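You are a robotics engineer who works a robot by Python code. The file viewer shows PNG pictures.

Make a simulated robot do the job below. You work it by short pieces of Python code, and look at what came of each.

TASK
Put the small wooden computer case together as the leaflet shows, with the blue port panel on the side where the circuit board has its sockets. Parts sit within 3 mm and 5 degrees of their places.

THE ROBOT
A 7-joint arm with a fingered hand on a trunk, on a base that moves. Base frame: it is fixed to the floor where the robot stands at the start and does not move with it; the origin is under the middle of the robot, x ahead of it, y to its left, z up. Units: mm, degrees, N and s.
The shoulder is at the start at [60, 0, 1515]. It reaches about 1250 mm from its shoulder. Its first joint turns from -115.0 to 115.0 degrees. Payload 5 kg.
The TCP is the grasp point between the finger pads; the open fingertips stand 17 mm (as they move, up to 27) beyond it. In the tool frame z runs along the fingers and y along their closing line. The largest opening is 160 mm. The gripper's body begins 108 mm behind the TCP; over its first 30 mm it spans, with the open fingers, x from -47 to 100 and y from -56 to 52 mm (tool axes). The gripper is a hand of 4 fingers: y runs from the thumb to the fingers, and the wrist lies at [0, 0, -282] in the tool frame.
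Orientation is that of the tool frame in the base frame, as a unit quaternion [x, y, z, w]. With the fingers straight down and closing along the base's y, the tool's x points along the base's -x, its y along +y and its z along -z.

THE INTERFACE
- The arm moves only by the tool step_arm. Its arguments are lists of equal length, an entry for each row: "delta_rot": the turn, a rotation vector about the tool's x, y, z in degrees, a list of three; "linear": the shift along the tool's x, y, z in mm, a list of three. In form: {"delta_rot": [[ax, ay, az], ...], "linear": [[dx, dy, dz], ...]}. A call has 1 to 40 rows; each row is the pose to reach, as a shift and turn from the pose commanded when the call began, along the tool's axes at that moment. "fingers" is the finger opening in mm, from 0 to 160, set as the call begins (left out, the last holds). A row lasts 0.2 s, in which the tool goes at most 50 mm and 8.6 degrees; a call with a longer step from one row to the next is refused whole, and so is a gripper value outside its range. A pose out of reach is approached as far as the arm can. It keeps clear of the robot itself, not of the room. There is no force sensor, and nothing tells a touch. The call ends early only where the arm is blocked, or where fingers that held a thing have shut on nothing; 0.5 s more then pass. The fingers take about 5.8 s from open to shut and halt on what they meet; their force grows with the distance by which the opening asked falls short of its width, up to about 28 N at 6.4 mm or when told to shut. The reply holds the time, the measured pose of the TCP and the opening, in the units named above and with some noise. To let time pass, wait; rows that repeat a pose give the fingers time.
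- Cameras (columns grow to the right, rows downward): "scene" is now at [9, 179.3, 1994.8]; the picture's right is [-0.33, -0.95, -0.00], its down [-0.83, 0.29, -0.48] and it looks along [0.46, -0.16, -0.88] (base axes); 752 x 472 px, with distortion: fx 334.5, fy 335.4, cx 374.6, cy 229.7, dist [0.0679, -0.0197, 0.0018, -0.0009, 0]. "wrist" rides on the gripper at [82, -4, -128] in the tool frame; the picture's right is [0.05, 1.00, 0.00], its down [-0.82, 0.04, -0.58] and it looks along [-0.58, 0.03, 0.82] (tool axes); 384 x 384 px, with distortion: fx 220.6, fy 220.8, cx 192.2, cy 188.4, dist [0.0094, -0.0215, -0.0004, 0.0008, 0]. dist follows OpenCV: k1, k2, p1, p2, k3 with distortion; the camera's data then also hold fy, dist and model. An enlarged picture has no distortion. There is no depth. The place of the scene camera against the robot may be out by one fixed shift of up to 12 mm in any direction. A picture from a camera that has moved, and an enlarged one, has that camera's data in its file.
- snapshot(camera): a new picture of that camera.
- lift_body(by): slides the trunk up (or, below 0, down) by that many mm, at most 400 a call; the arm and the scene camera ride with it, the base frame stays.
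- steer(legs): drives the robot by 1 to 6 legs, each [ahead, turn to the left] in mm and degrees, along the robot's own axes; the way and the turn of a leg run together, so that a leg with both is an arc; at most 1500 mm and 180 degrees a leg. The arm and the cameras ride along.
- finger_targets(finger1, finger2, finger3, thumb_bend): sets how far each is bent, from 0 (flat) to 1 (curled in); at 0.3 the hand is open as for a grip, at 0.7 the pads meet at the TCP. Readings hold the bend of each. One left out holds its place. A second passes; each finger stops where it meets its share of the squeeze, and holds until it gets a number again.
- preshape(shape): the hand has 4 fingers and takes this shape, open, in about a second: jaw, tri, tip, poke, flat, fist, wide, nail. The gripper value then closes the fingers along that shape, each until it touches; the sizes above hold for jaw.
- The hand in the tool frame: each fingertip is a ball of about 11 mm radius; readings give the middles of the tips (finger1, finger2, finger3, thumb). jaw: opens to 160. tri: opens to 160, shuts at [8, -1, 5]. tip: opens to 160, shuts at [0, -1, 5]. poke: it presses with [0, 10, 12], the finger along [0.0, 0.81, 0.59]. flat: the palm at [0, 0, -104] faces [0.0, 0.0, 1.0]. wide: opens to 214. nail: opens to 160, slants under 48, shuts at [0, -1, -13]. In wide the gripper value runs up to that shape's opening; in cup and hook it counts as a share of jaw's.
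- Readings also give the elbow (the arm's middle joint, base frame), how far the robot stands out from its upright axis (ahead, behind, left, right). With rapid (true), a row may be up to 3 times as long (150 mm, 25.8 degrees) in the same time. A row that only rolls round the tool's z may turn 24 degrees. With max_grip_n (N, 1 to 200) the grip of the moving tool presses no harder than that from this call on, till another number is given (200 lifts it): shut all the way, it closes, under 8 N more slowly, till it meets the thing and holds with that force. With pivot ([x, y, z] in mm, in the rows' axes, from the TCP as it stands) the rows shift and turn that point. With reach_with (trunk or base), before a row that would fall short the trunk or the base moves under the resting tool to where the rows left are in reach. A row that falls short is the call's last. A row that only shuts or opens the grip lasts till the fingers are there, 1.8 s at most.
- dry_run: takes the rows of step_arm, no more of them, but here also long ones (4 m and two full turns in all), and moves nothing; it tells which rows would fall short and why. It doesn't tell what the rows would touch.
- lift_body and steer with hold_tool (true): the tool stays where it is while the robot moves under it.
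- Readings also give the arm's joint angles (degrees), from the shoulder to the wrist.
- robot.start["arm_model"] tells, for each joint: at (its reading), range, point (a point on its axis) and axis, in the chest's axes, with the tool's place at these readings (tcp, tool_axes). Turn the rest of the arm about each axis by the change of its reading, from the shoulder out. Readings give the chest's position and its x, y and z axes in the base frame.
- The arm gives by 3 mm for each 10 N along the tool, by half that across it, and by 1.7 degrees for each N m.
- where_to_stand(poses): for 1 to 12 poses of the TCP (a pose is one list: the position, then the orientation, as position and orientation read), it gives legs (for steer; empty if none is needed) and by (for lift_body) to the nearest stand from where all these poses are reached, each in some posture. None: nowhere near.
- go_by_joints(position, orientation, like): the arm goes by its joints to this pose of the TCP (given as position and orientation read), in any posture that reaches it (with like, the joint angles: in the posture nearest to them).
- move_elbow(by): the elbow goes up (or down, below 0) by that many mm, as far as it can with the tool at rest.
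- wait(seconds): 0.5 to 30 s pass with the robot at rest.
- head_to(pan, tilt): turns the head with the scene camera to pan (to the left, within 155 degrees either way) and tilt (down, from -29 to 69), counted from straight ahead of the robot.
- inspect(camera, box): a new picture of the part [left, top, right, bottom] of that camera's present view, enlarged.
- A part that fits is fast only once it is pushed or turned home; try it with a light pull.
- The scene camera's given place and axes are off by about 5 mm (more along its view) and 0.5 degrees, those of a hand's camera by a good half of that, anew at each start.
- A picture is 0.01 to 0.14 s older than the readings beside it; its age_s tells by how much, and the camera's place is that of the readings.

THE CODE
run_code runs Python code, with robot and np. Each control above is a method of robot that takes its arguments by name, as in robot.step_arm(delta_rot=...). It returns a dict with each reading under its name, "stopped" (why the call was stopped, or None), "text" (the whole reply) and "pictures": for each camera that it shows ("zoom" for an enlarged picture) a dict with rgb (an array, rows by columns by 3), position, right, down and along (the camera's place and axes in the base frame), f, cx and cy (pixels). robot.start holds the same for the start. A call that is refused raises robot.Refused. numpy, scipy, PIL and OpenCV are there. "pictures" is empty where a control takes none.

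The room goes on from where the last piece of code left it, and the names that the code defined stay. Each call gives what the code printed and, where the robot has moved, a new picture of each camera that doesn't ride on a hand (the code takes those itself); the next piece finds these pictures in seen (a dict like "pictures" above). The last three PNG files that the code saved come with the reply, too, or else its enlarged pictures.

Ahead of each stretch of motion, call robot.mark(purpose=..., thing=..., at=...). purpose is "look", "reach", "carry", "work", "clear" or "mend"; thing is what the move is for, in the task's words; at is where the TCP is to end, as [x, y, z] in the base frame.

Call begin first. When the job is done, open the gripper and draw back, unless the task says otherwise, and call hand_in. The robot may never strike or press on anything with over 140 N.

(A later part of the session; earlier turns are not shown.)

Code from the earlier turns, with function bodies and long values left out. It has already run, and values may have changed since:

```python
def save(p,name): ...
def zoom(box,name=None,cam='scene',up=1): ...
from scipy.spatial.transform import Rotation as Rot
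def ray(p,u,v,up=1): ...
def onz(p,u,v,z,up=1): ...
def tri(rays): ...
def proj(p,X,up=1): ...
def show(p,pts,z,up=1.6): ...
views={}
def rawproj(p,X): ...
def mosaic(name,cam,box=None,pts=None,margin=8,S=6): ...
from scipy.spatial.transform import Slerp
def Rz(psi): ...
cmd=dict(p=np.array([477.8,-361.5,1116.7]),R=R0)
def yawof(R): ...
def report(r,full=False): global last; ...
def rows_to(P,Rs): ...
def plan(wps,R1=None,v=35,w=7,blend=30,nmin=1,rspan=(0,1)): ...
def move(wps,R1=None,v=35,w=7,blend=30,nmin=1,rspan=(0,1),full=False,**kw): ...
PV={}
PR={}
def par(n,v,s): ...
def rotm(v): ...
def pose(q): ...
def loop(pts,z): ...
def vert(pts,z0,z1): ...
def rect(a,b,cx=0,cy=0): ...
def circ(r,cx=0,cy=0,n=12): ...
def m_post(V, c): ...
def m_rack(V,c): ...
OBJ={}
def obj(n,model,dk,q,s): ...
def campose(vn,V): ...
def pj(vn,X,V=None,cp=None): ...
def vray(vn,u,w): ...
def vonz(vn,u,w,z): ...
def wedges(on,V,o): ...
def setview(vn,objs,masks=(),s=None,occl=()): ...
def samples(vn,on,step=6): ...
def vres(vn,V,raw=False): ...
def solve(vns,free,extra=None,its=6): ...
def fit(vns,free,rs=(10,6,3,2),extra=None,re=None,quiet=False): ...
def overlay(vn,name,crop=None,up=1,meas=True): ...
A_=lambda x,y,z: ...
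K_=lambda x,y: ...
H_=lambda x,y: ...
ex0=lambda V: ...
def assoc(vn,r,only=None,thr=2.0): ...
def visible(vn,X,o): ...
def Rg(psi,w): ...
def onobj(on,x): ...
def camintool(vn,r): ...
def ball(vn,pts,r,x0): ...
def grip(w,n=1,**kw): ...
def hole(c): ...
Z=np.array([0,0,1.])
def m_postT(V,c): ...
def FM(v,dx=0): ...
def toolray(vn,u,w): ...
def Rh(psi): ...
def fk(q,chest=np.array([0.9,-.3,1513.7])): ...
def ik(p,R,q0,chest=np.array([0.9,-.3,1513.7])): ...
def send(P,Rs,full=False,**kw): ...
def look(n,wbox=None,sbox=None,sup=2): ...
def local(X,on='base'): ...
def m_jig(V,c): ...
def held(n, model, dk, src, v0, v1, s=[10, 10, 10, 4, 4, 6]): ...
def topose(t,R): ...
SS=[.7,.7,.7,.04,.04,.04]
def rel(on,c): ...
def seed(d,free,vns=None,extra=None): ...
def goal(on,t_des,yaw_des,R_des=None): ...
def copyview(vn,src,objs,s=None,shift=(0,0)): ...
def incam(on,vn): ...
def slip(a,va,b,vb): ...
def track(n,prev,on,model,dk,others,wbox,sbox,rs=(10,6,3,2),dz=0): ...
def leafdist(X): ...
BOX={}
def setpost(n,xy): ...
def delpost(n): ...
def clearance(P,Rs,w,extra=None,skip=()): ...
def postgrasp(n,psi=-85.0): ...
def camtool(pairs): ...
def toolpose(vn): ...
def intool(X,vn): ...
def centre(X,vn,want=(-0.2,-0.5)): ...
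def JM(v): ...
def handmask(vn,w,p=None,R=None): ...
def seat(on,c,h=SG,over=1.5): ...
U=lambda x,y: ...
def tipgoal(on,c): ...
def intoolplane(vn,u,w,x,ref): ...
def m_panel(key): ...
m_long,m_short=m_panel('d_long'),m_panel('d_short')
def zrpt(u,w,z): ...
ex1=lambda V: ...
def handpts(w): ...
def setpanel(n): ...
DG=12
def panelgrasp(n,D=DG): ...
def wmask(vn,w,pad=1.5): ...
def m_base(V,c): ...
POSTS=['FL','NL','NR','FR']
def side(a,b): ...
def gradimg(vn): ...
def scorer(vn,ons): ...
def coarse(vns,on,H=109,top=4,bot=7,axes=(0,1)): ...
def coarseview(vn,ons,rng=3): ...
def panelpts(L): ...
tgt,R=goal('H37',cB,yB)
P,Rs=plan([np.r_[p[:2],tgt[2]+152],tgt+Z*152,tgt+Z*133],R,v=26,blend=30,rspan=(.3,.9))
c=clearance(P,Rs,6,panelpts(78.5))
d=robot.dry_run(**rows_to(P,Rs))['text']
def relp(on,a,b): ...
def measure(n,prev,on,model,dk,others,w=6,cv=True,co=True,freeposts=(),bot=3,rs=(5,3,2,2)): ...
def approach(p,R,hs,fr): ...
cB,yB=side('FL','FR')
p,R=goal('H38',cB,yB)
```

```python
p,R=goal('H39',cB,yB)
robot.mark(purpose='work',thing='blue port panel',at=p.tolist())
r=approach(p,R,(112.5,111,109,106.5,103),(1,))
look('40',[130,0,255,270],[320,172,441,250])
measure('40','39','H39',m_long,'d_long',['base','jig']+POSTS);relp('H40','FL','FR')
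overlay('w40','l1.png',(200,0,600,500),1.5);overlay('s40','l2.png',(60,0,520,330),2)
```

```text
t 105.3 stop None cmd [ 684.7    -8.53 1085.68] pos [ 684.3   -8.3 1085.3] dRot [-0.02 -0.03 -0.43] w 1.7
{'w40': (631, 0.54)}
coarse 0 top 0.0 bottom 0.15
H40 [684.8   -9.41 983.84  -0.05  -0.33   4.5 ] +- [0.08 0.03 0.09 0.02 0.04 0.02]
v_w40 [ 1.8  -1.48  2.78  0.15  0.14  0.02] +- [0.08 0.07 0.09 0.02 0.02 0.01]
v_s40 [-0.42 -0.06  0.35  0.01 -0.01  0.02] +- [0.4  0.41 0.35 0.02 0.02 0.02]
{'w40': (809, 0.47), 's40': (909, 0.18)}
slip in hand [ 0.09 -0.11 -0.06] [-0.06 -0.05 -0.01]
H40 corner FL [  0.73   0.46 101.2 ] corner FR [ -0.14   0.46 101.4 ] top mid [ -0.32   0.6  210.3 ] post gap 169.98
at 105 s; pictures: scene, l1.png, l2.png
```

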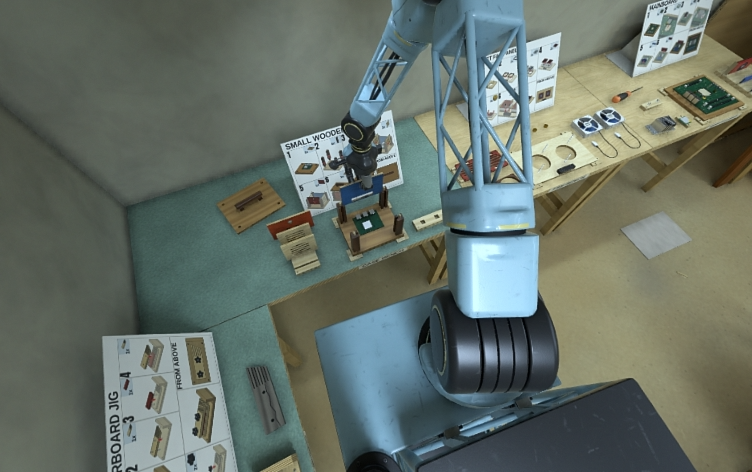

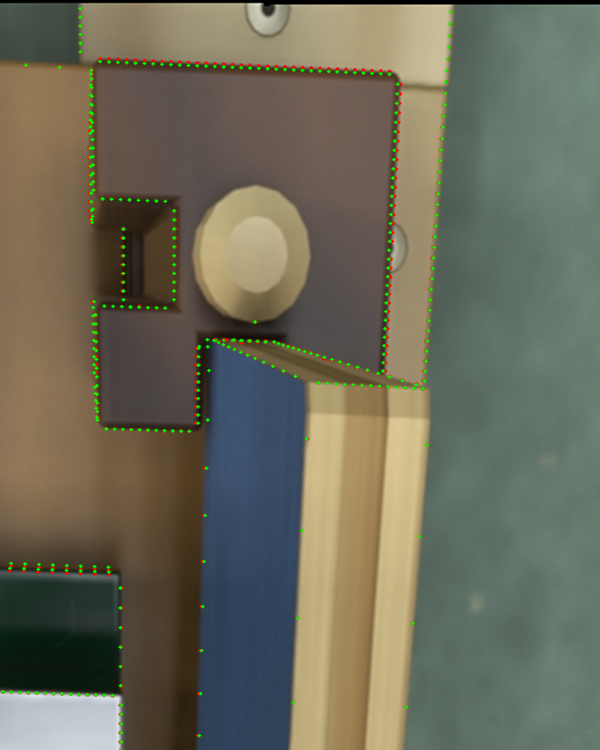

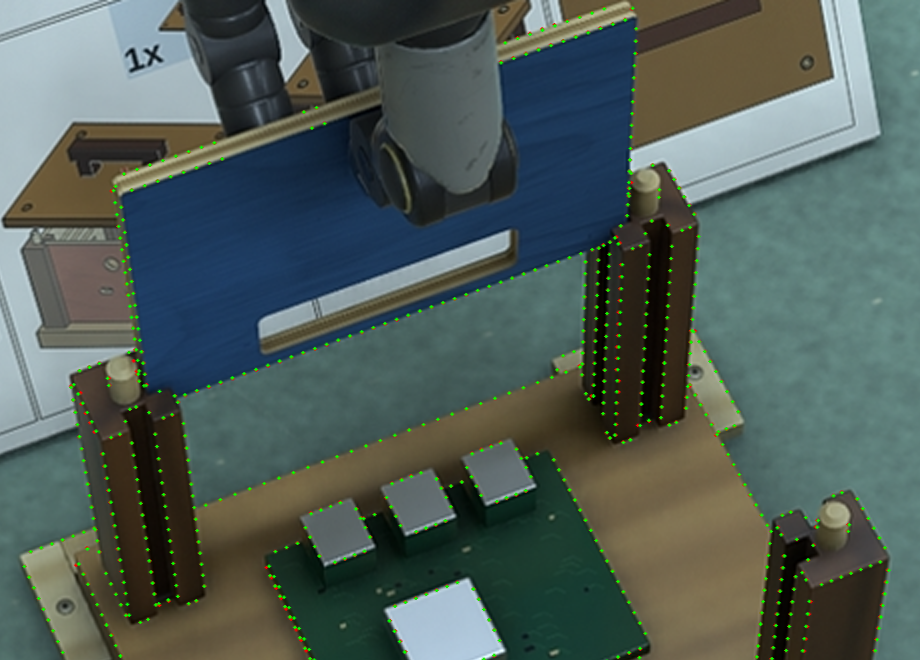

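```python
def slide(on,c,y,gain=.5):
    p,R=goal(on,c,y);p[:2]=cmd['p'][:2]+(p-cmd['p'])[:2]*gain;R=Slerp([0,1],Rot.concatenate([cmd['R'],R]))(gain)
    h0=cmd['p'][2]-p[2]
    return approach(p,R,[h0-4]+list(np.linspace(h0-12,12,7))+[5,1,-1.2],(.5,1))
r=slide('H40',cB,yB)
look('41',[130,0,255,270],[320,180,441,258])
measure('41','40','H40',m_long,'d_long',['base','jig']+POSTS,co=False);relp('H41','FL','FR')
overlay('w41','l1.png',(100,0,700,1620),.7);overlay('s41','l2.png',(40,0,560,460),2)
```

```text
t 107.8 stop None cmd [684.87  -8.8  983.18] pos [686.7 -10.1 985.9] dRot [0.08 0.14 0.07] w 0.9
{'w41': (611, 0.65)}
H41 [685.15 -11.09 883.56  -0.1   -0.47   5.04] +- [0.07 0.1  0.28 0.05 0.04 0.03]
v_w41 [-2.2  -0.54 -1.84 -0.17  0.12 -0.  ] +- [0.05 0.04 0.06 0.02 0.02 0.01]
v_s41 [-0.43 -0.19 -0.12  0.01 -0.02  0.04] +- [0.41 0.44 0.38 0.02 0.02 0.02]
{'w41': (716, 0.56), 's41': (833, 0.26)}
slip in hand [0.29 0.04 2.11] [-0.01 -0.53 -0.03]
H41 corner FL [ 0.2  -1.24  0.82] corner FR [ 0.81 -1.24  1.22] top mid [ -0.37  -0.97 110.02] post gap 169.98
at 108 s; pictures: scene, l1.png, l2.png
```

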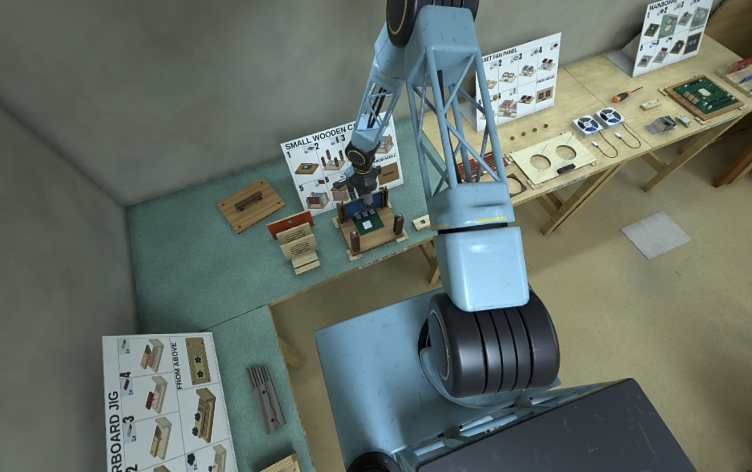

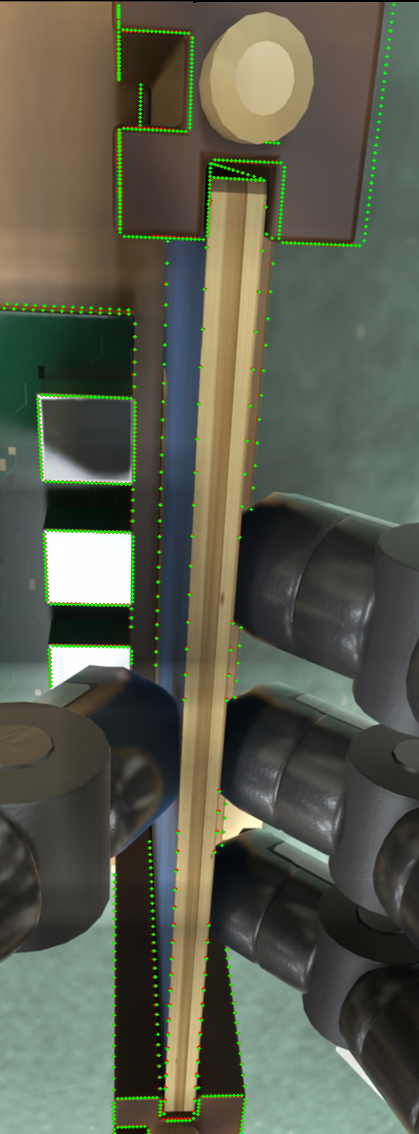

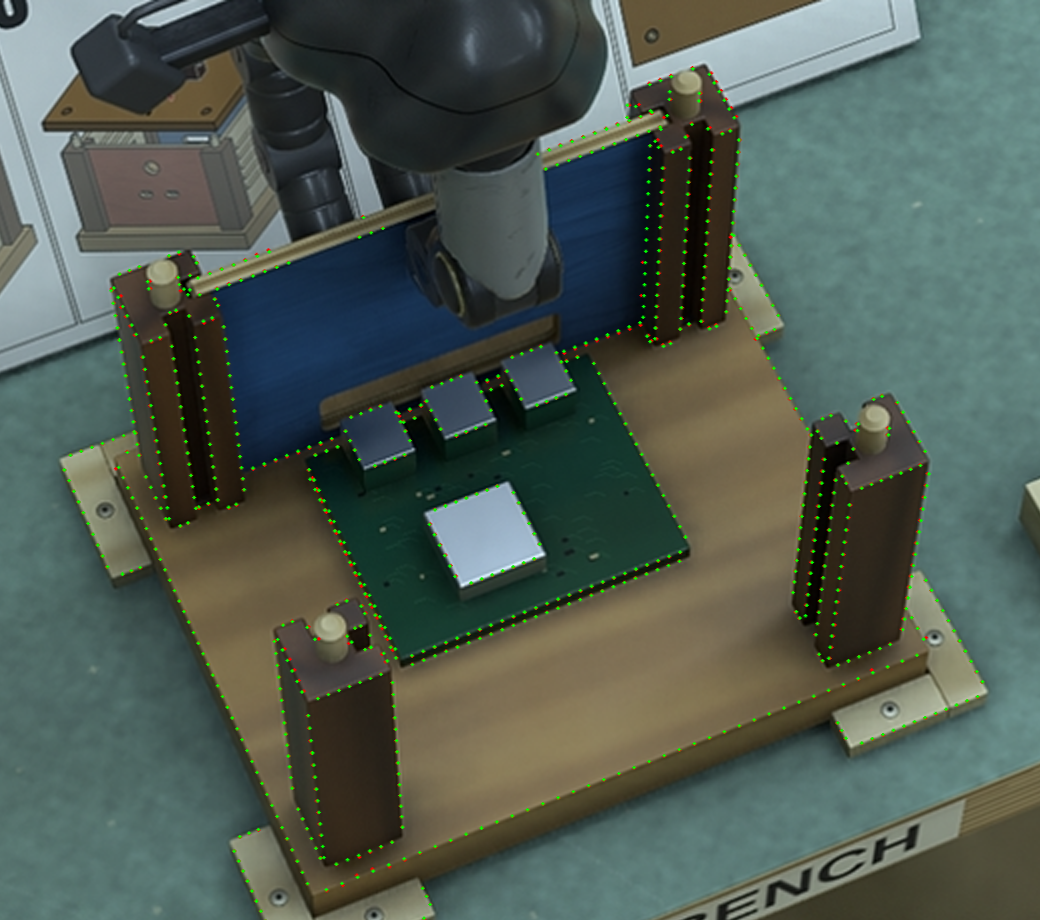

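```python
def release_and_reach(thing,nxt,name,boxname,c,y,L):
    BOX[boxname]=(c+Z*54.5,np.array([3,L,54.5]),y)
    p=cmd['p'].copy()
    robot.mark(purpose='clear',thing=thing,at=(p+Z*70).tolist())
    r=grip(15);assert r['gripper_width']>11
    g,R1=panelgrasp(nxt);ey=R1.apply([0,1,0])*[1,1,0];g=g-ey*1.0+[-.7,.6,.6]
    P,Rs=plan([p+Z*75,np.r_[g[:2],p[2]+75],g+Z*14],R1,v=33,blend=28,rspan=(.12,.8));P=P[:-1]+[g+Z*h for h in(10,3,0)];Rs=Rs[:-1]+[R1]*3
    cl=clearance(P,Rs,15);print(len(P),cl);d=robot.dry_run(**rows_to(P,Rs))['text'];assert 'every row is in reach' in d and min(v[0] for v in cl.values())>1
    robot.mark(purpose='reach',thing=name,at=g.tolist())
    return send(P,Rs,full=True)
r=release_and_reach('blue port panel','v1','first vent panel','blueIn',cB,yB,78.5)
look('42',[110,20,320,330],[320,180,441,258])
obj('blueIn',m_long,'d_long',np.r_[cB,0,0,yB],[1,1,2,.3,.5,.5])
setview('w42',['base','jig','v1','v2','red','blueIn']+POSTS,s=[1.2,1.2,1.2,.15,.15,.15]);wmask('w42',15);coarseview('w42',['base','jig','v1','v2','NL'])
fit(['w42'],['v_w42'],(5,3,2));overlay('w42','l1.png',None,.7);print(intool(onobj('v1',[0,0,108.7-DG]),'w42'))
```

```text
t 109.2 stop None cmd [684.87  -8.8  983.18] pos [686.5 -10.3 985.7] dRot [0.08 0.14 0.07] w 12.9
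 tips [[29.9, 18.5, 6.8], [-0.2, 16.8, 6.4], [-29.6, 18.2, 6.6], [0.2, -20.8, 5.1]] bend [0.66, 0.67, 0.66, 0.67] 
 J [11.4, 63.7, 12.5, 104.8, -53.0, 13.0, 40.7] elbow [520.0, -82.8, 1699.1] chest [-0.9, 0.7, 1515.6]
17 {'FL': (29.9, 0), 'FLd': (32.7, 4), 'FR': (32.3, 0), 'v1': (2.6, 16), 'v2': (2.5, 16), 'blueIn': (3.2, 0)}
t 113.0 stop None cmd [594.51 254.18 969.01] pos [595.9 254.  970.7] dRot [-0.26  0.32  0.01] w 13.0
 tips [[29.9, 18.5, 6.8], [0.1, 18.4, 6.1], [-29.6, 18.2, 6.6], [-0.3, -19.8, 5.3]] bend [0.66, 0.66, 0.66, 0.67] 
 J [-21.7, 63.4, 5.1, 108.2, -49.1, 7.9, 67.6] elbow [490.6, 178.2, 1702.7] chest [-0.3, 1.9, 1515.1]
v_w42 [ 0.96 -0.56 -0.55  0.06  0.19  0.08] +- [0.04 0.03 0.05 0.01 0.01 0.  ]
{'w42': (1286, 0.72)}
[0.07 0.39 7.51]
at 113 s; pictures: scene, l2.png, l1.png
```

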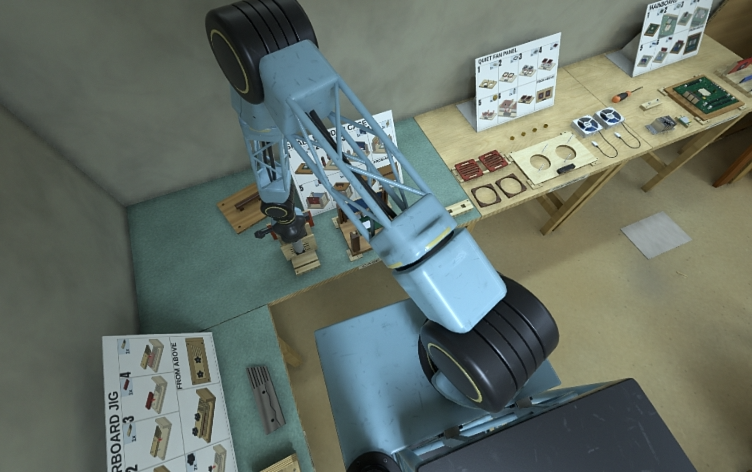

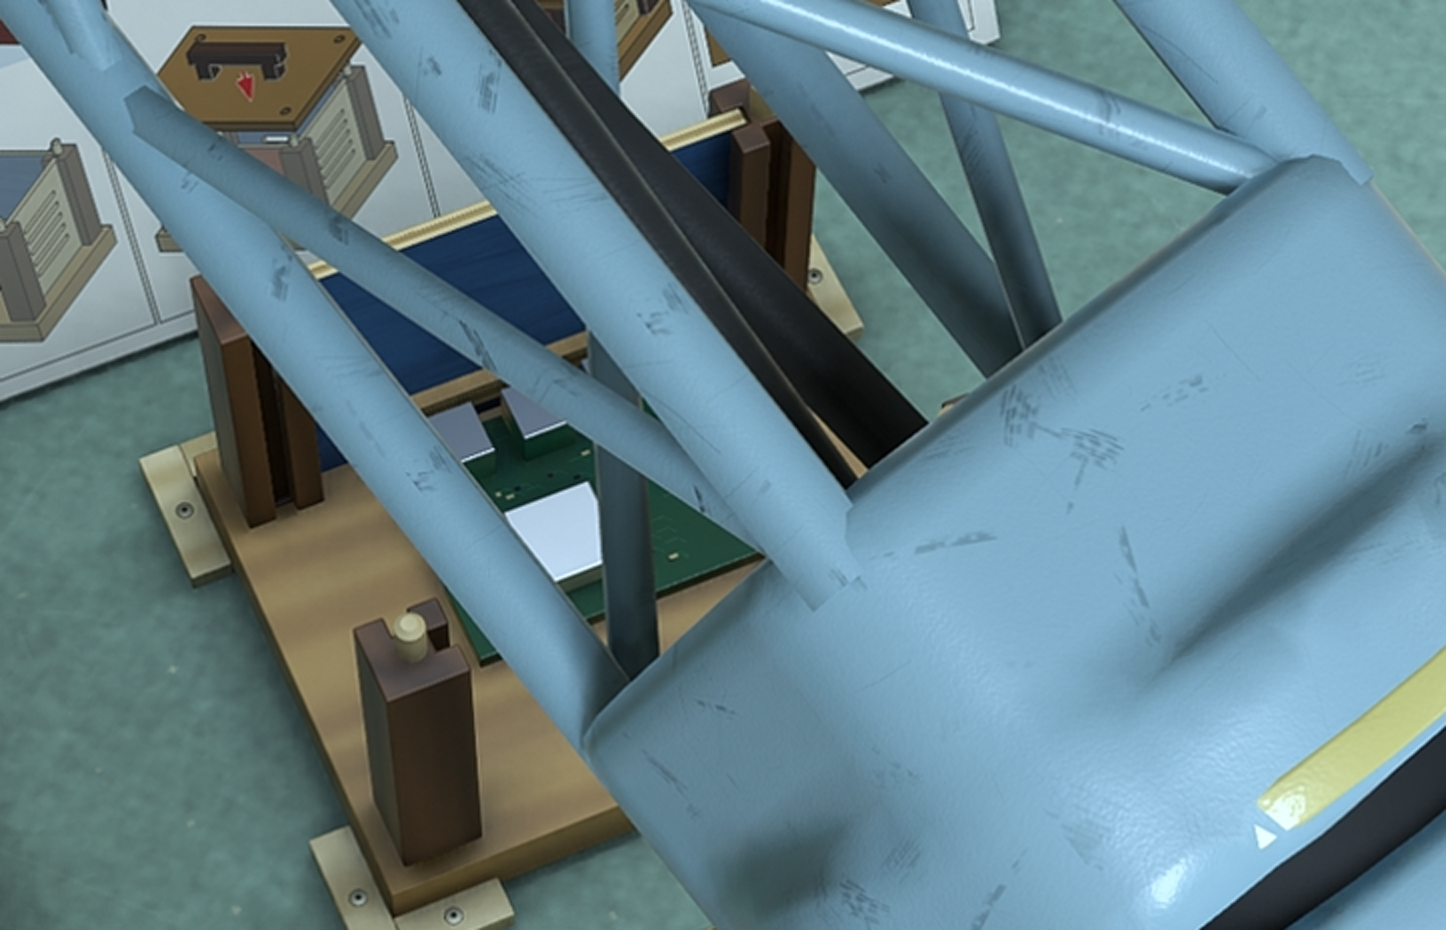

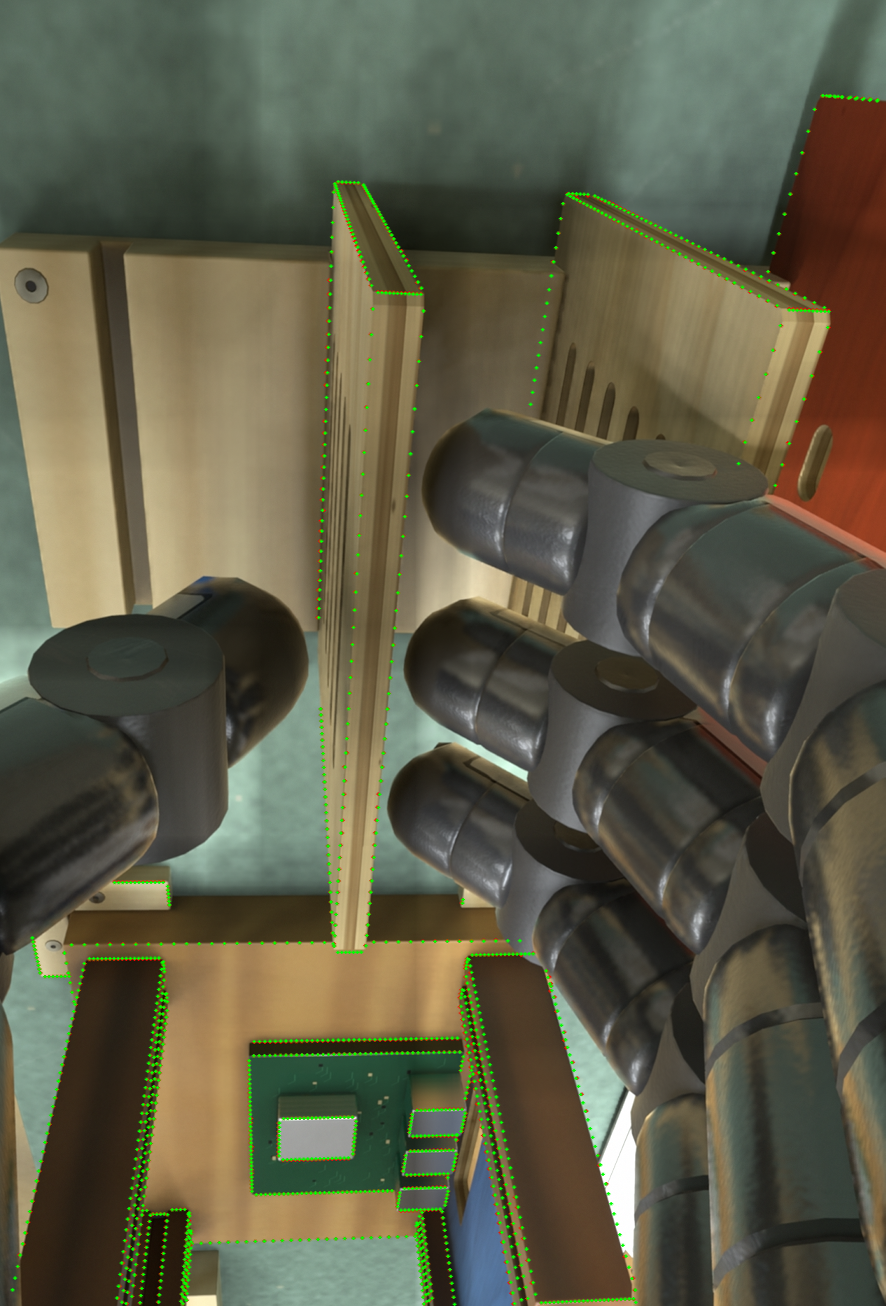

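```python
def pick_and_carry(n,vn,name,a,b,yaw_add,L):
    e=intool(onobj(n,[0,0,108.7-DG]),vn);R=cmd['R'];d=R.apply([0,e[1]+.3,0])*[1,1,0]-Z*np.clip(e[2]-6,0,2.5);p=cmd['p']+d
    r=send([p]*7,[R]*7,fingers=0,max_grip_n=12,full=True)
    obj('G',OBJ[n][0],OBJ[n][1],PV[n]-np.r_[d,0,0,0],5)      # the panel as it sits in the hand, at the time of view vn
    c,y=side(a,b);y+=yaw_add
    t,Rn=pose(PV[n]);Rq=Rn@rotm([0,.7,0]);obj('G2',OBJ[n][0],OBJ[n][1],topose(t+Rn@[-1.7,0,0],Rq),5);PV['G'][:]=PV['G2']-np.r_[d,0,0,0]
    tgt,R1=goal('G2',c,y);print(tgt,yawof(R1));BOX.pop(n)
    c0=dict(cmd);cmd['p']=p+Z*7
    P,Rs=plan([np.r_[p[:2],tgt[2]+152],tgt+Z*152,tgt+Z*132],R1,v=26,w=7,blend=30,rspan=(.3,.92));cmd.update(c0)
    P=[p+Z*2,p+Z*7]+P;Rs=[R]*2+Rs
    cl=clearance(P,Rs,6,panelpts(L));print(len(P),cl);dd=robot.dry_run(**rows_to(P,Rs))['text']
    assert 'every row is in reach' in dd and min(v[0] for v in cl.values())>2 and 0.3<r['gripper_width']<6.5
    robot.mark(purpose='carry',thing=name,at=tgt.tolist())
    return send(P,Rs,full=True)
print(side('FR','NR'))
r=pick_and_carry('v1','w42','first vent panel','FR','NR',0,58.5)
look('43',[90,0,280,270],[320,172,441,258])
measure('43','42','G',m_short,'d_short',['base','jig','blueIn']+POSTS,freeposts=POSTS+['base','blueIn']);relp('H43','FR','NR')
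overlay('w43','l1.png',None,.9);overlay('s43','l2.png',(60,0,560,500),2.2)
```

```text
(array([ 626.81, -100.31,  882.54]), np.float64(-84.95110707586507))
t 114.6 stop None cmd [595.2  254.24 967.5 ] pos [596.  253.7 968.3] dRot [-0.33  0.23 -0.07] w 1.7
 tips [[30.3, 11.0, 6.4], [-0.2, 11.9, 6.3], [-29.9, 9.4, 7.4], [-0.2, -13.6, 4.5]] bend [0.7, 0.7, 0.7, 0.69] 
 J [-21.8, 63.7, 5.0, 108.0, -49.1, 7.8, 67.6] elbow [489.0, 177.2, 1696.3] chest [-0.3, 1.6, 1515.1]
[627.39 -99.43 983.29] [-174.97   -0.47   -4.58]
25 {'table': (5.3, 0), 'FLd': (25.0, 17), 'NR': (21.1, 24), 'NRd': (9.8, 24), 'FR': (21.2, 24), 'FRd': (9.2, 24), 'v2': (4.1, 0), 'blueIn': (29.6, 24)}
t 120.1 stop None cmd [ 627.39  -99.43 1115.29] pos [ 625.9 -100.1 1116. ] dRot [-0.1  -0.08  0.  ] w 1.6
 tips [[30.3, 11.0, 6.4], [-0.2, 11.9, 6.3], [-29.9, 9.4, 7.4], [-0.2, -13.6, 4.5]] bend [0.7, 0.7, 0.7, 0.69] 
 J [8.2, 46.8, 0.4, 116.3, -17.5, 16.3, 93.8] elbow [451.6, -53.3, 1824.7] chest [-0.5, 1.1, 1516.1]
{'w43': (866, 0.58)}
coarse 0 top -0.75 bottom -0.2
H43 [ 626.46 -100.7  1014.33   -0.58   -0.81  -85.23] +- [0.1  0.09 0.14 0.04 0.04 0.03]
v_w43 [ 0.35 -1.4  -0.64  0.16  0.09 -0.04] +- [0.21 0.19 0.13 0.03 0.03 0.02]
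v_s43 [ 0.41  0.17 -0.14 -0.    0.01 -0.  ] +- [0.46 0.46 0.42 0.02 0.02 0.02]
FL [677.28  74.84 882.66   0.05  -0.05 -84.75] +- [0.13 0.1  0.1  0.04 0.05 0.3 ]
NL [547.31  63.64 882.76   0.03   0.01   4.51] +- [0.13 0.1  0.1  0.04 0.05 0.33]
NR [ 562.01 -105.88  882.7    -0.02    0.04   95.3 ] +- [0.08 0.06 0.09 0.04 0.04 0.17]
FR [691.9  -94.94 882.68   0.1    0.04 185.43] +- [0.06 0.06 0.09 0.03 0.04 0.11]
base [619.66 -15.53 882.5   -0.    -0.     4.93] +- [0.05 0.05 0.05 0.01 0.01 0.04]
blueIn [684.45  -9.83 883.01  -0.08   0.37   4.98] +- [0.09 0.34 0.22 0.18 0.05 0.06]
{'w43': (1157, 0.38), 's43': (949, 0.19)}
slip in hand [ 0.6   0.5  -0.03] [-0.2  -0.44 -0.32]
H43 corner FR [  0.1   -0.59 132.6 ] corner NR [  0.22  -0.58 131.06] top mid [ -1.06  -2.02 240.81] post gap 130.34
at 120 s; pictures: scene, l1.png, l2.png
```

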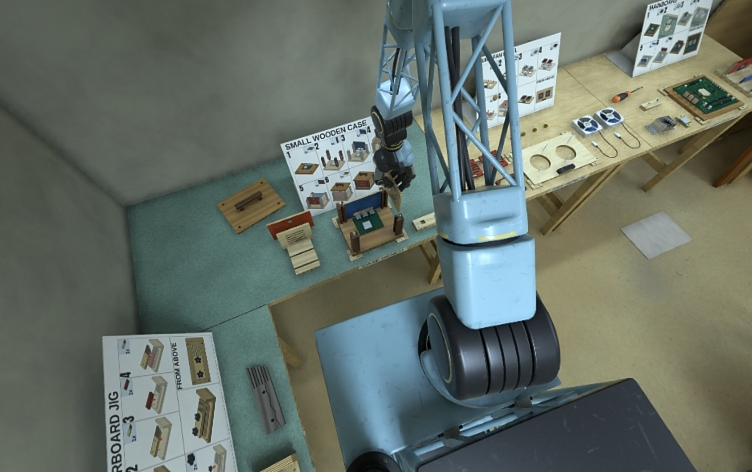

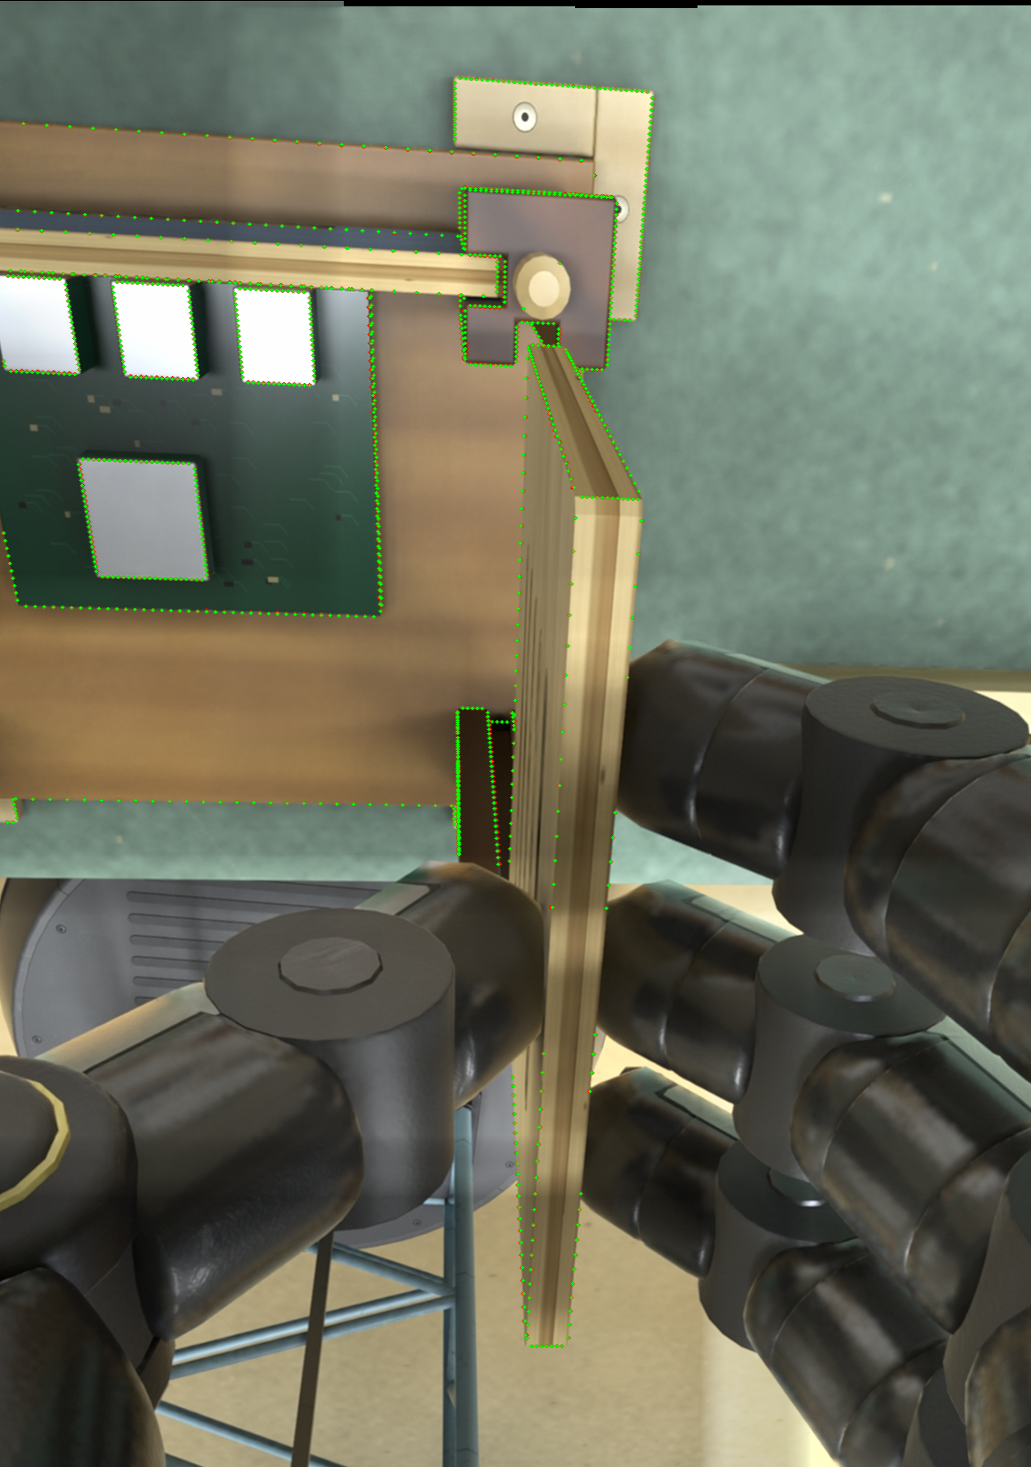

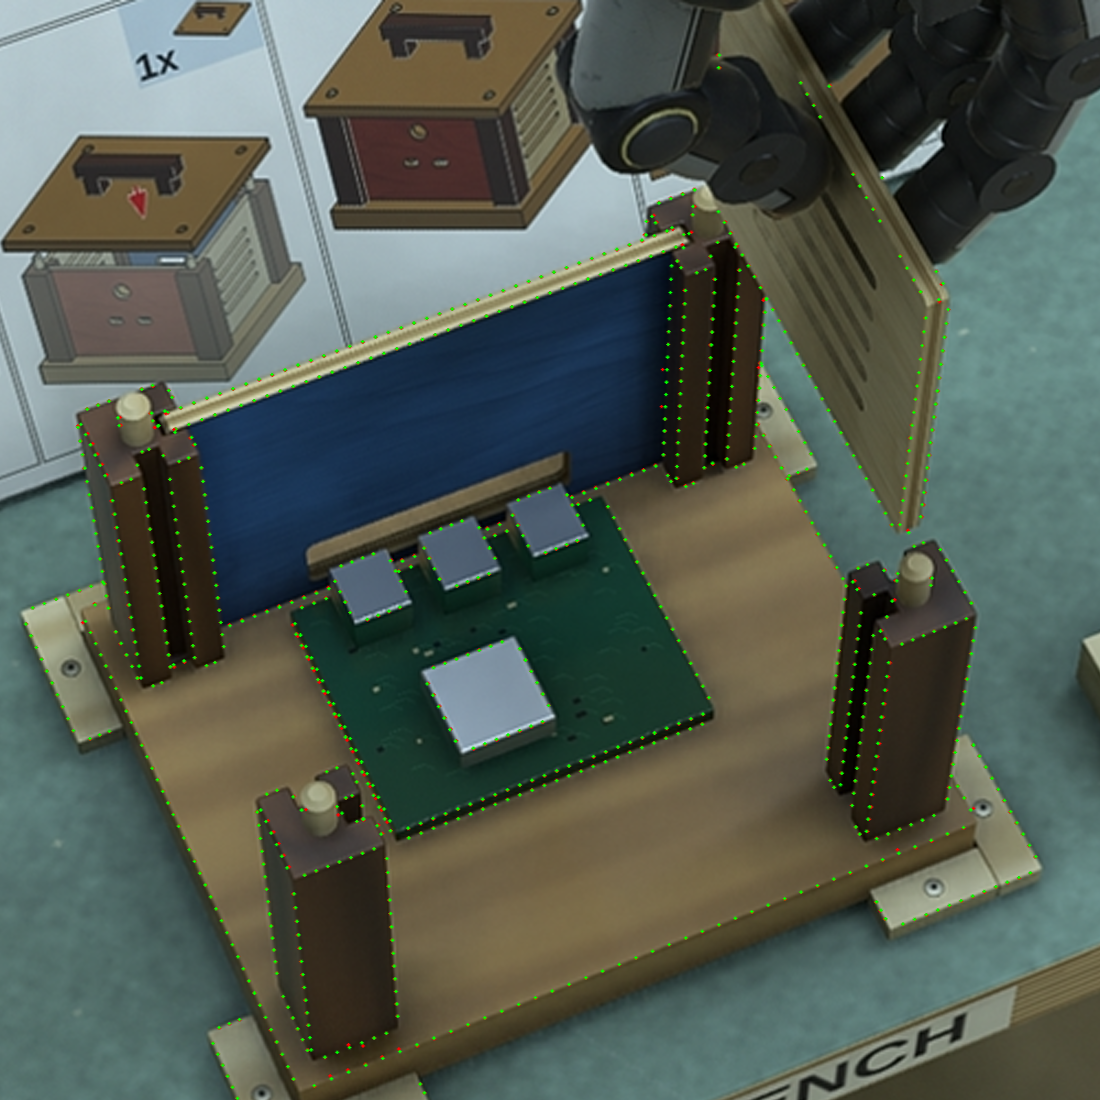

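```python
cS,yS=side('FR','NR');p,R=goal('H43',cS,yS)
r=approach(p,R,(130,126,121,116,113),(.5,.9))
look('44',[130,10,255,270],[320,172,441,250])
OTH=['base','jig','blueIn']+POSTS
measure('44','43','H43',m_short,'d_short',OTH,co=False);relp('H44','FR','NR')
overlay('w44','l1.png',(200,80,600,580),1.6);overlay('s44','l2.png',(300,40,560,400),2.5)
```

```text
t 121.3 stop None cmd [ 629.3  -100.16 1096.44] pos [ 628.8 -100.6 1097.3] dRot [-0.38  0.05  0.04] w 1.6
{'w44': (598, 0.33)}
H44 [ 627.08 -100.45  995.79   -0.27    0.14  -85.16] +- [0.05 0.05 0.13 0.03 0.02 0.03]
v_w44 [-1.18 -1.06  0.25  0.04 -0.01  0.11] +- [0.06 0.08 0.11 0.02 0.01 0.01]
v_s44 [ 0.18  0.13  0.13 -0.    0.01  0.  ] +- [0.4  0.41 0.36 0.02 0.02 0.02]
{'w44': (796, 0.38), 's44': (893, 0.18)}
slip in hand [0.08 0.02 0.  ] [ 0.01 -0.04  0.05]
H44 corner FR [ -0.17   0.05 113.13] corner NR [  0.1    0.05 113.45] top mid [ -0.53   0.35 222.29] post gap 130.34
at 121 s; pictures: scene, l1.png, l2.png
```

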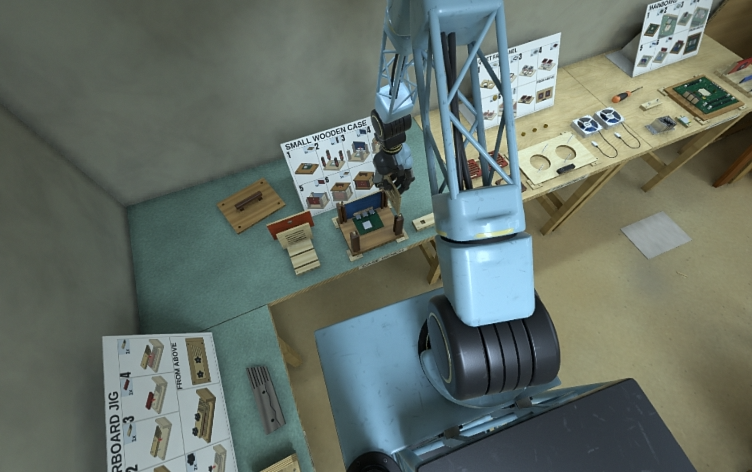

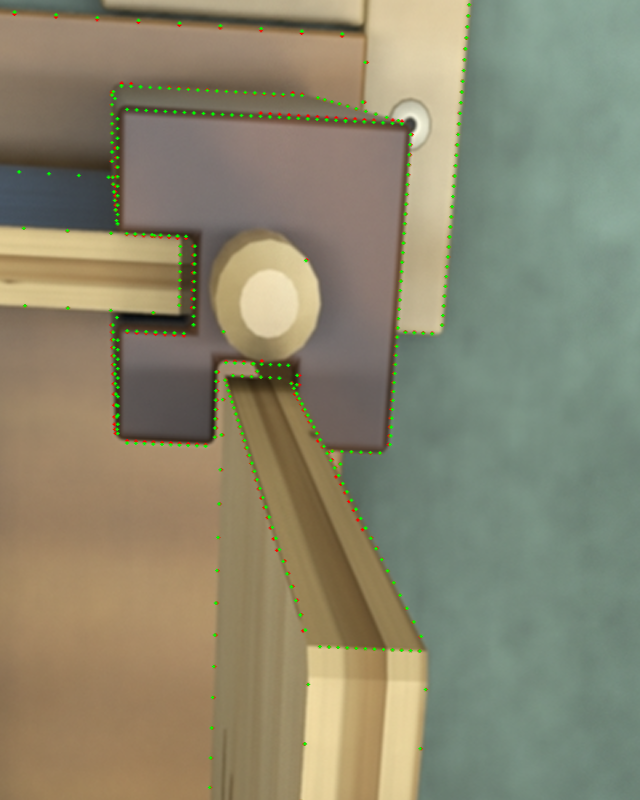

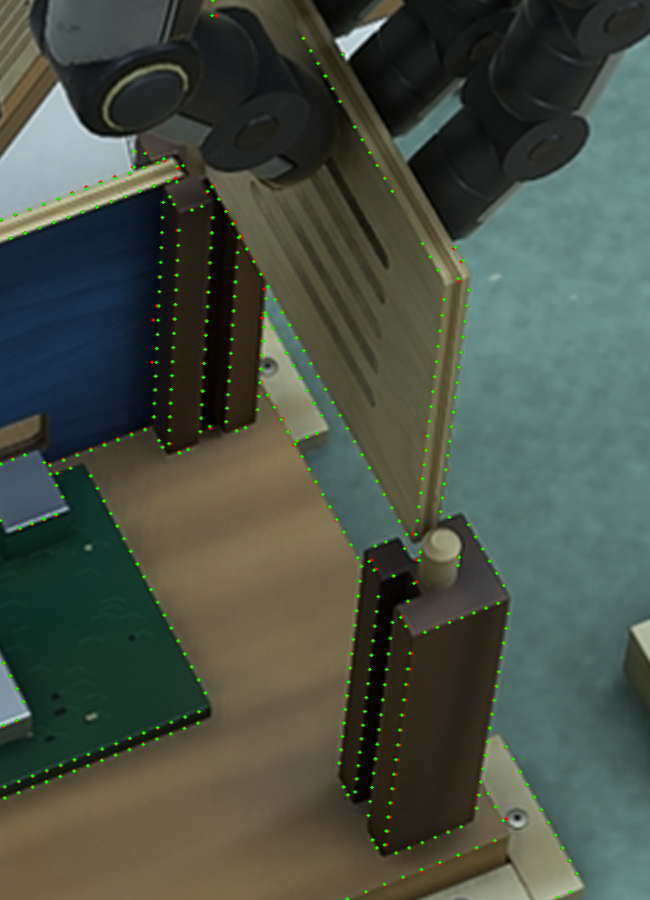

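```python
def enter_and_slide(n,prev,model,dk,name,a,b,c,y,wbox,sbox):
    on='H'+prev;t=PV[on][:3];p=cmd['p']-(t-c);R=cmd['R']
    robot.mark(purpose='work',thing=name,at=p.tolist())
    approach(p,R,(112.3,111,109,106.5,103),(1,))
    look(n,wbox,sbox);measure(n,prev,on,model,dk,OTH,co=False);relp('H'+n,a,b)
    t0,R0_=incam(on,'w'+prev);t1,R1_=incam('H'+n,'w'+n)
    A,B=[views['w'+k] for k in(prev,n)]
    ok=np.linalg.norm(t1-t0)<1.2 and PV['H'+n][2]-c[2]<105.5 and len(B['meas']['H'+n][0])>.7*len(A['meas'][on][0])
    overlay('w'+n,'l1.png',None,.7);overlay('s'+n,'l2.png',None,1.6)
    if ok: slide('H'+n,c,y)
    print('entered',ok);return ok
ok=enter_and_slide('45','44',m_short,'d_short','first vent panel','FR','NR',cS,yS,[130,10,255,270],[320,172,441,250])
if ok:
    look('46',[130,0,255,270],[320,180,441,258]);measure('46','45','H45',m_short,'d_short',OTH,co=False);relp('H46','FR','NR')
    overlay('w46','l1.png',(100,0,700,1620),.7);overlay('s46','l2.png',(40,0,560,460),2)
```

```text
t 122.8 stop None cmd [ 629.17 -100.11 1086.15] pos [ 627.4  -99.6 1086.6] dRot [-0.38  0.05  0.04] w 1.6
{'w45': (577, 0.35)}
H45 [ 626.86 -100.12  984.48   -0.63    0.08  -85.21] +- [0.05 0.05 0.12 0.03 0.03 0.03]
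v_w45 [-0.35  0.37  0.32  0.14  0.07 -0.15] +- [0.06 0.07 0.1  0.02 0.01 0.01]
v_s45 [ 0.22  0.15  0.07 -0.    0.01  0.  ] +- [0.4  0.41 0.36 0.02 0.02 0.02]
{'w45': (791, 0.39), 's45': (884, 0.18)}
slip in hand [ 0.02 -0.62 -0.04] [-0.36 -0.02 -0.04]
H45 corner FR [ -0.47  -0.15 101.84] corner NR [ -0.31  -0.15 102.12] top mid [ -1.58   0.11 210.98] post gap 130.34
t 125.4 stop None cmd [ 629.15 -100.82  982.96] pos [ 628.1 -101.5  984.3] dRot [-0.12 -0.   -0.08] w 1.6
entered True
{'w46': (621, 0.51)}
H46 [628.91 -99.63 883.46   0.05  -0.99 -84.83] +- [0.86 0.12 0.53 0.04 0.36 0.05]
v_w46 [-0.89  0.46 -0.08  0.01  0.03  0.06] +- [0.02 0.04 0.03 0.01 0.01 0.01]
v_s46 [ 0.03  0.08 -0.04 -0.   -0.   -0.01] +- [0.42 0.45 0.37 0.02 0.02 0.02]
{'w46': (727, 0.5), 's46': (770, 0.17)}
slip in hand [2.2  0.67 1.35] [ 0.32 -0.91  0.31]
H46 corner FR [-1.18  1.93  1.98] corner NR [-0.24  1.96 -0.05] top mid [ -0.77   0.05 109.95] post gap 130.34
at 125 s; pictures: scene, l1.png, l2.png
```

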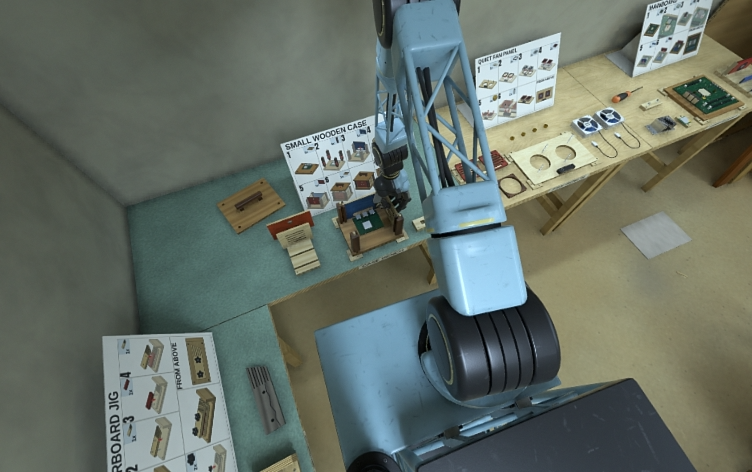

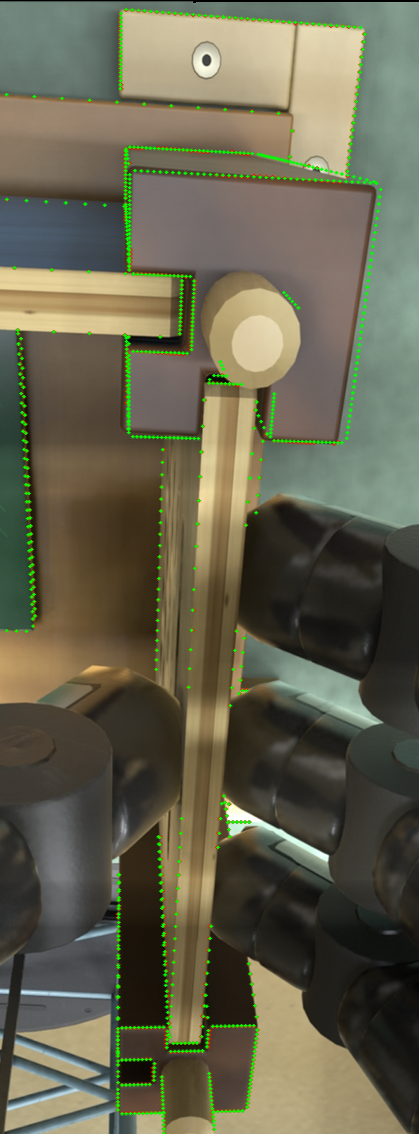

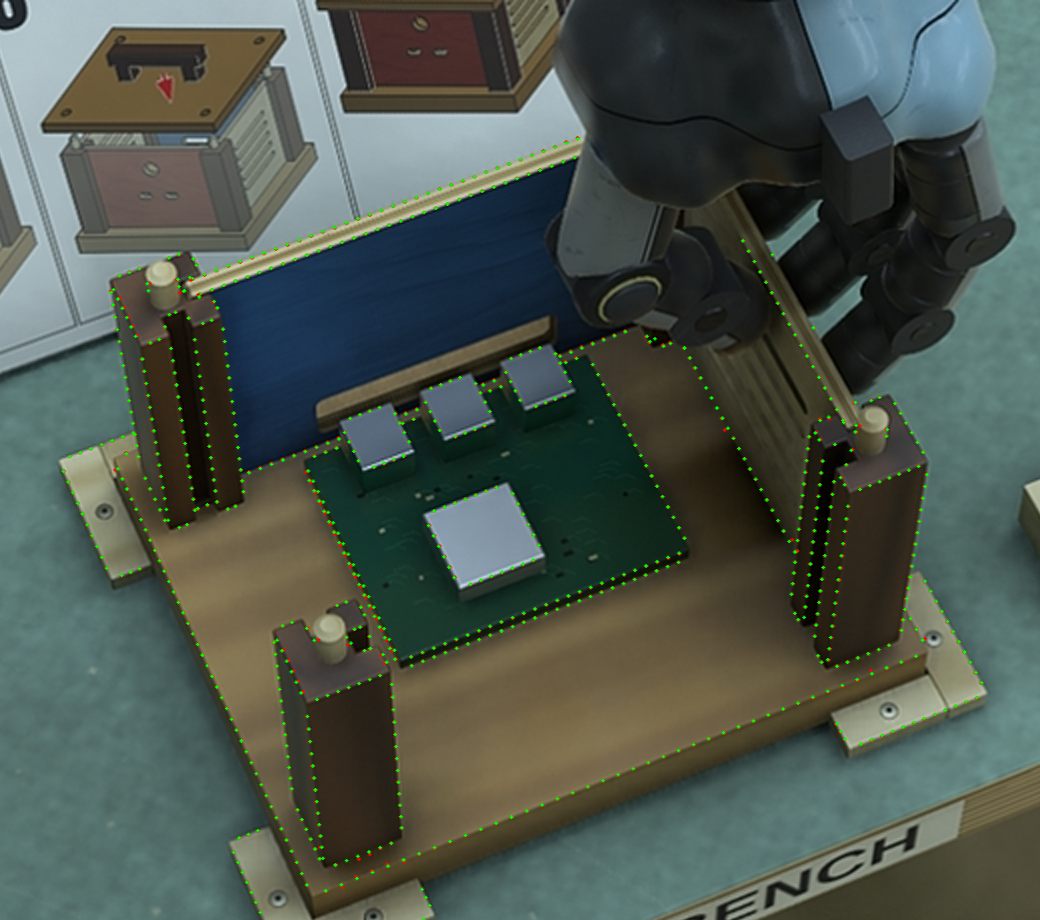

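```python
r=release_and_reach('first vent panel','v2','second vent panel','v1In',cS,yS,58.5)
look('47',[110,20,320,330])
obj('v1In',m_short,'d_short',np.r_[cS,0,0,yS],[1,1,2,.5,.3,.5]);OTH.append('v1In')
setview('w47',['v2','red']+OTH,s=[1.2,1.2,1.2,.15,.15,.15]);wmask('w47',15);coarseview('w47',['base','jig','v2','red','NL'])
fit(['w47'],['v_w47'],(5,3,2));overlay('w47','l1.png',None,.6);print(intool(onobj('v2',[0,0,108.7-DG]),'w47'))
```

```text
t 126.8 stop None cmd [ 629.15 -100.82  982.96] pos [ 627.9 -101.6  984.5] dRot [-0.23 -0.12 -0.08] w 14.7
 tips [[29.4, 18.0, 5.8], [-0.2, 17.9, 6.8], [-29.8, 18.4, 6.6], [0.7, -20.8, 3.3]] bend [0.66, 0.66, 0.66, 0.66] 
 J [6.8, 61.7, -1.7, 109.3, -15.6, 8.9, 92.8] elbow [517.4, -52.7, 1712.1] chest [-0.3, 1.3, 1516.1]
23 {'FLd': (32.3, 9), 'NR': (13.9, 1), 'NRd': (24.8, 1), 'FR': (9.6, 0), 'FRd': (20.8, 1), 'v2': (2.6, 22), 'red': (2.5, 22), 'blueIn': (28.3, 0), 'v1In': (3.1, 0)}
t 131.8 stop None cmd [644.4  258.45 969.  ] pos [644.9 257.7 968.7] dRot [-0.17  0.08 -0.12] w 14.8
 tips [[29.4, 18.0, 5.8], [-0.2, 17.9, 6.8], [-29.8, 18.4, 6.6], [0.7, -20.8, 3.3]] bend [0.66, 0.66, 0.66, 0.66] 
 J [-16.2, 65.5, 10.0, 101.5, -47.0, 14.1, 61.0] elbow [511.2, 139.7, 1684.2] chest [0.2, -0.1, 1513.9]
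v_w47 [ 1.39 -0.08 -0.64 -0.03  0.13  0.05] +- [0.05 0.03 0.05 0.01 0.02 0.01]
{'w47': (1077, 0.55)}
[1.09 0.56 6.11]
at 132 s; pictures: scene, l1.png
```

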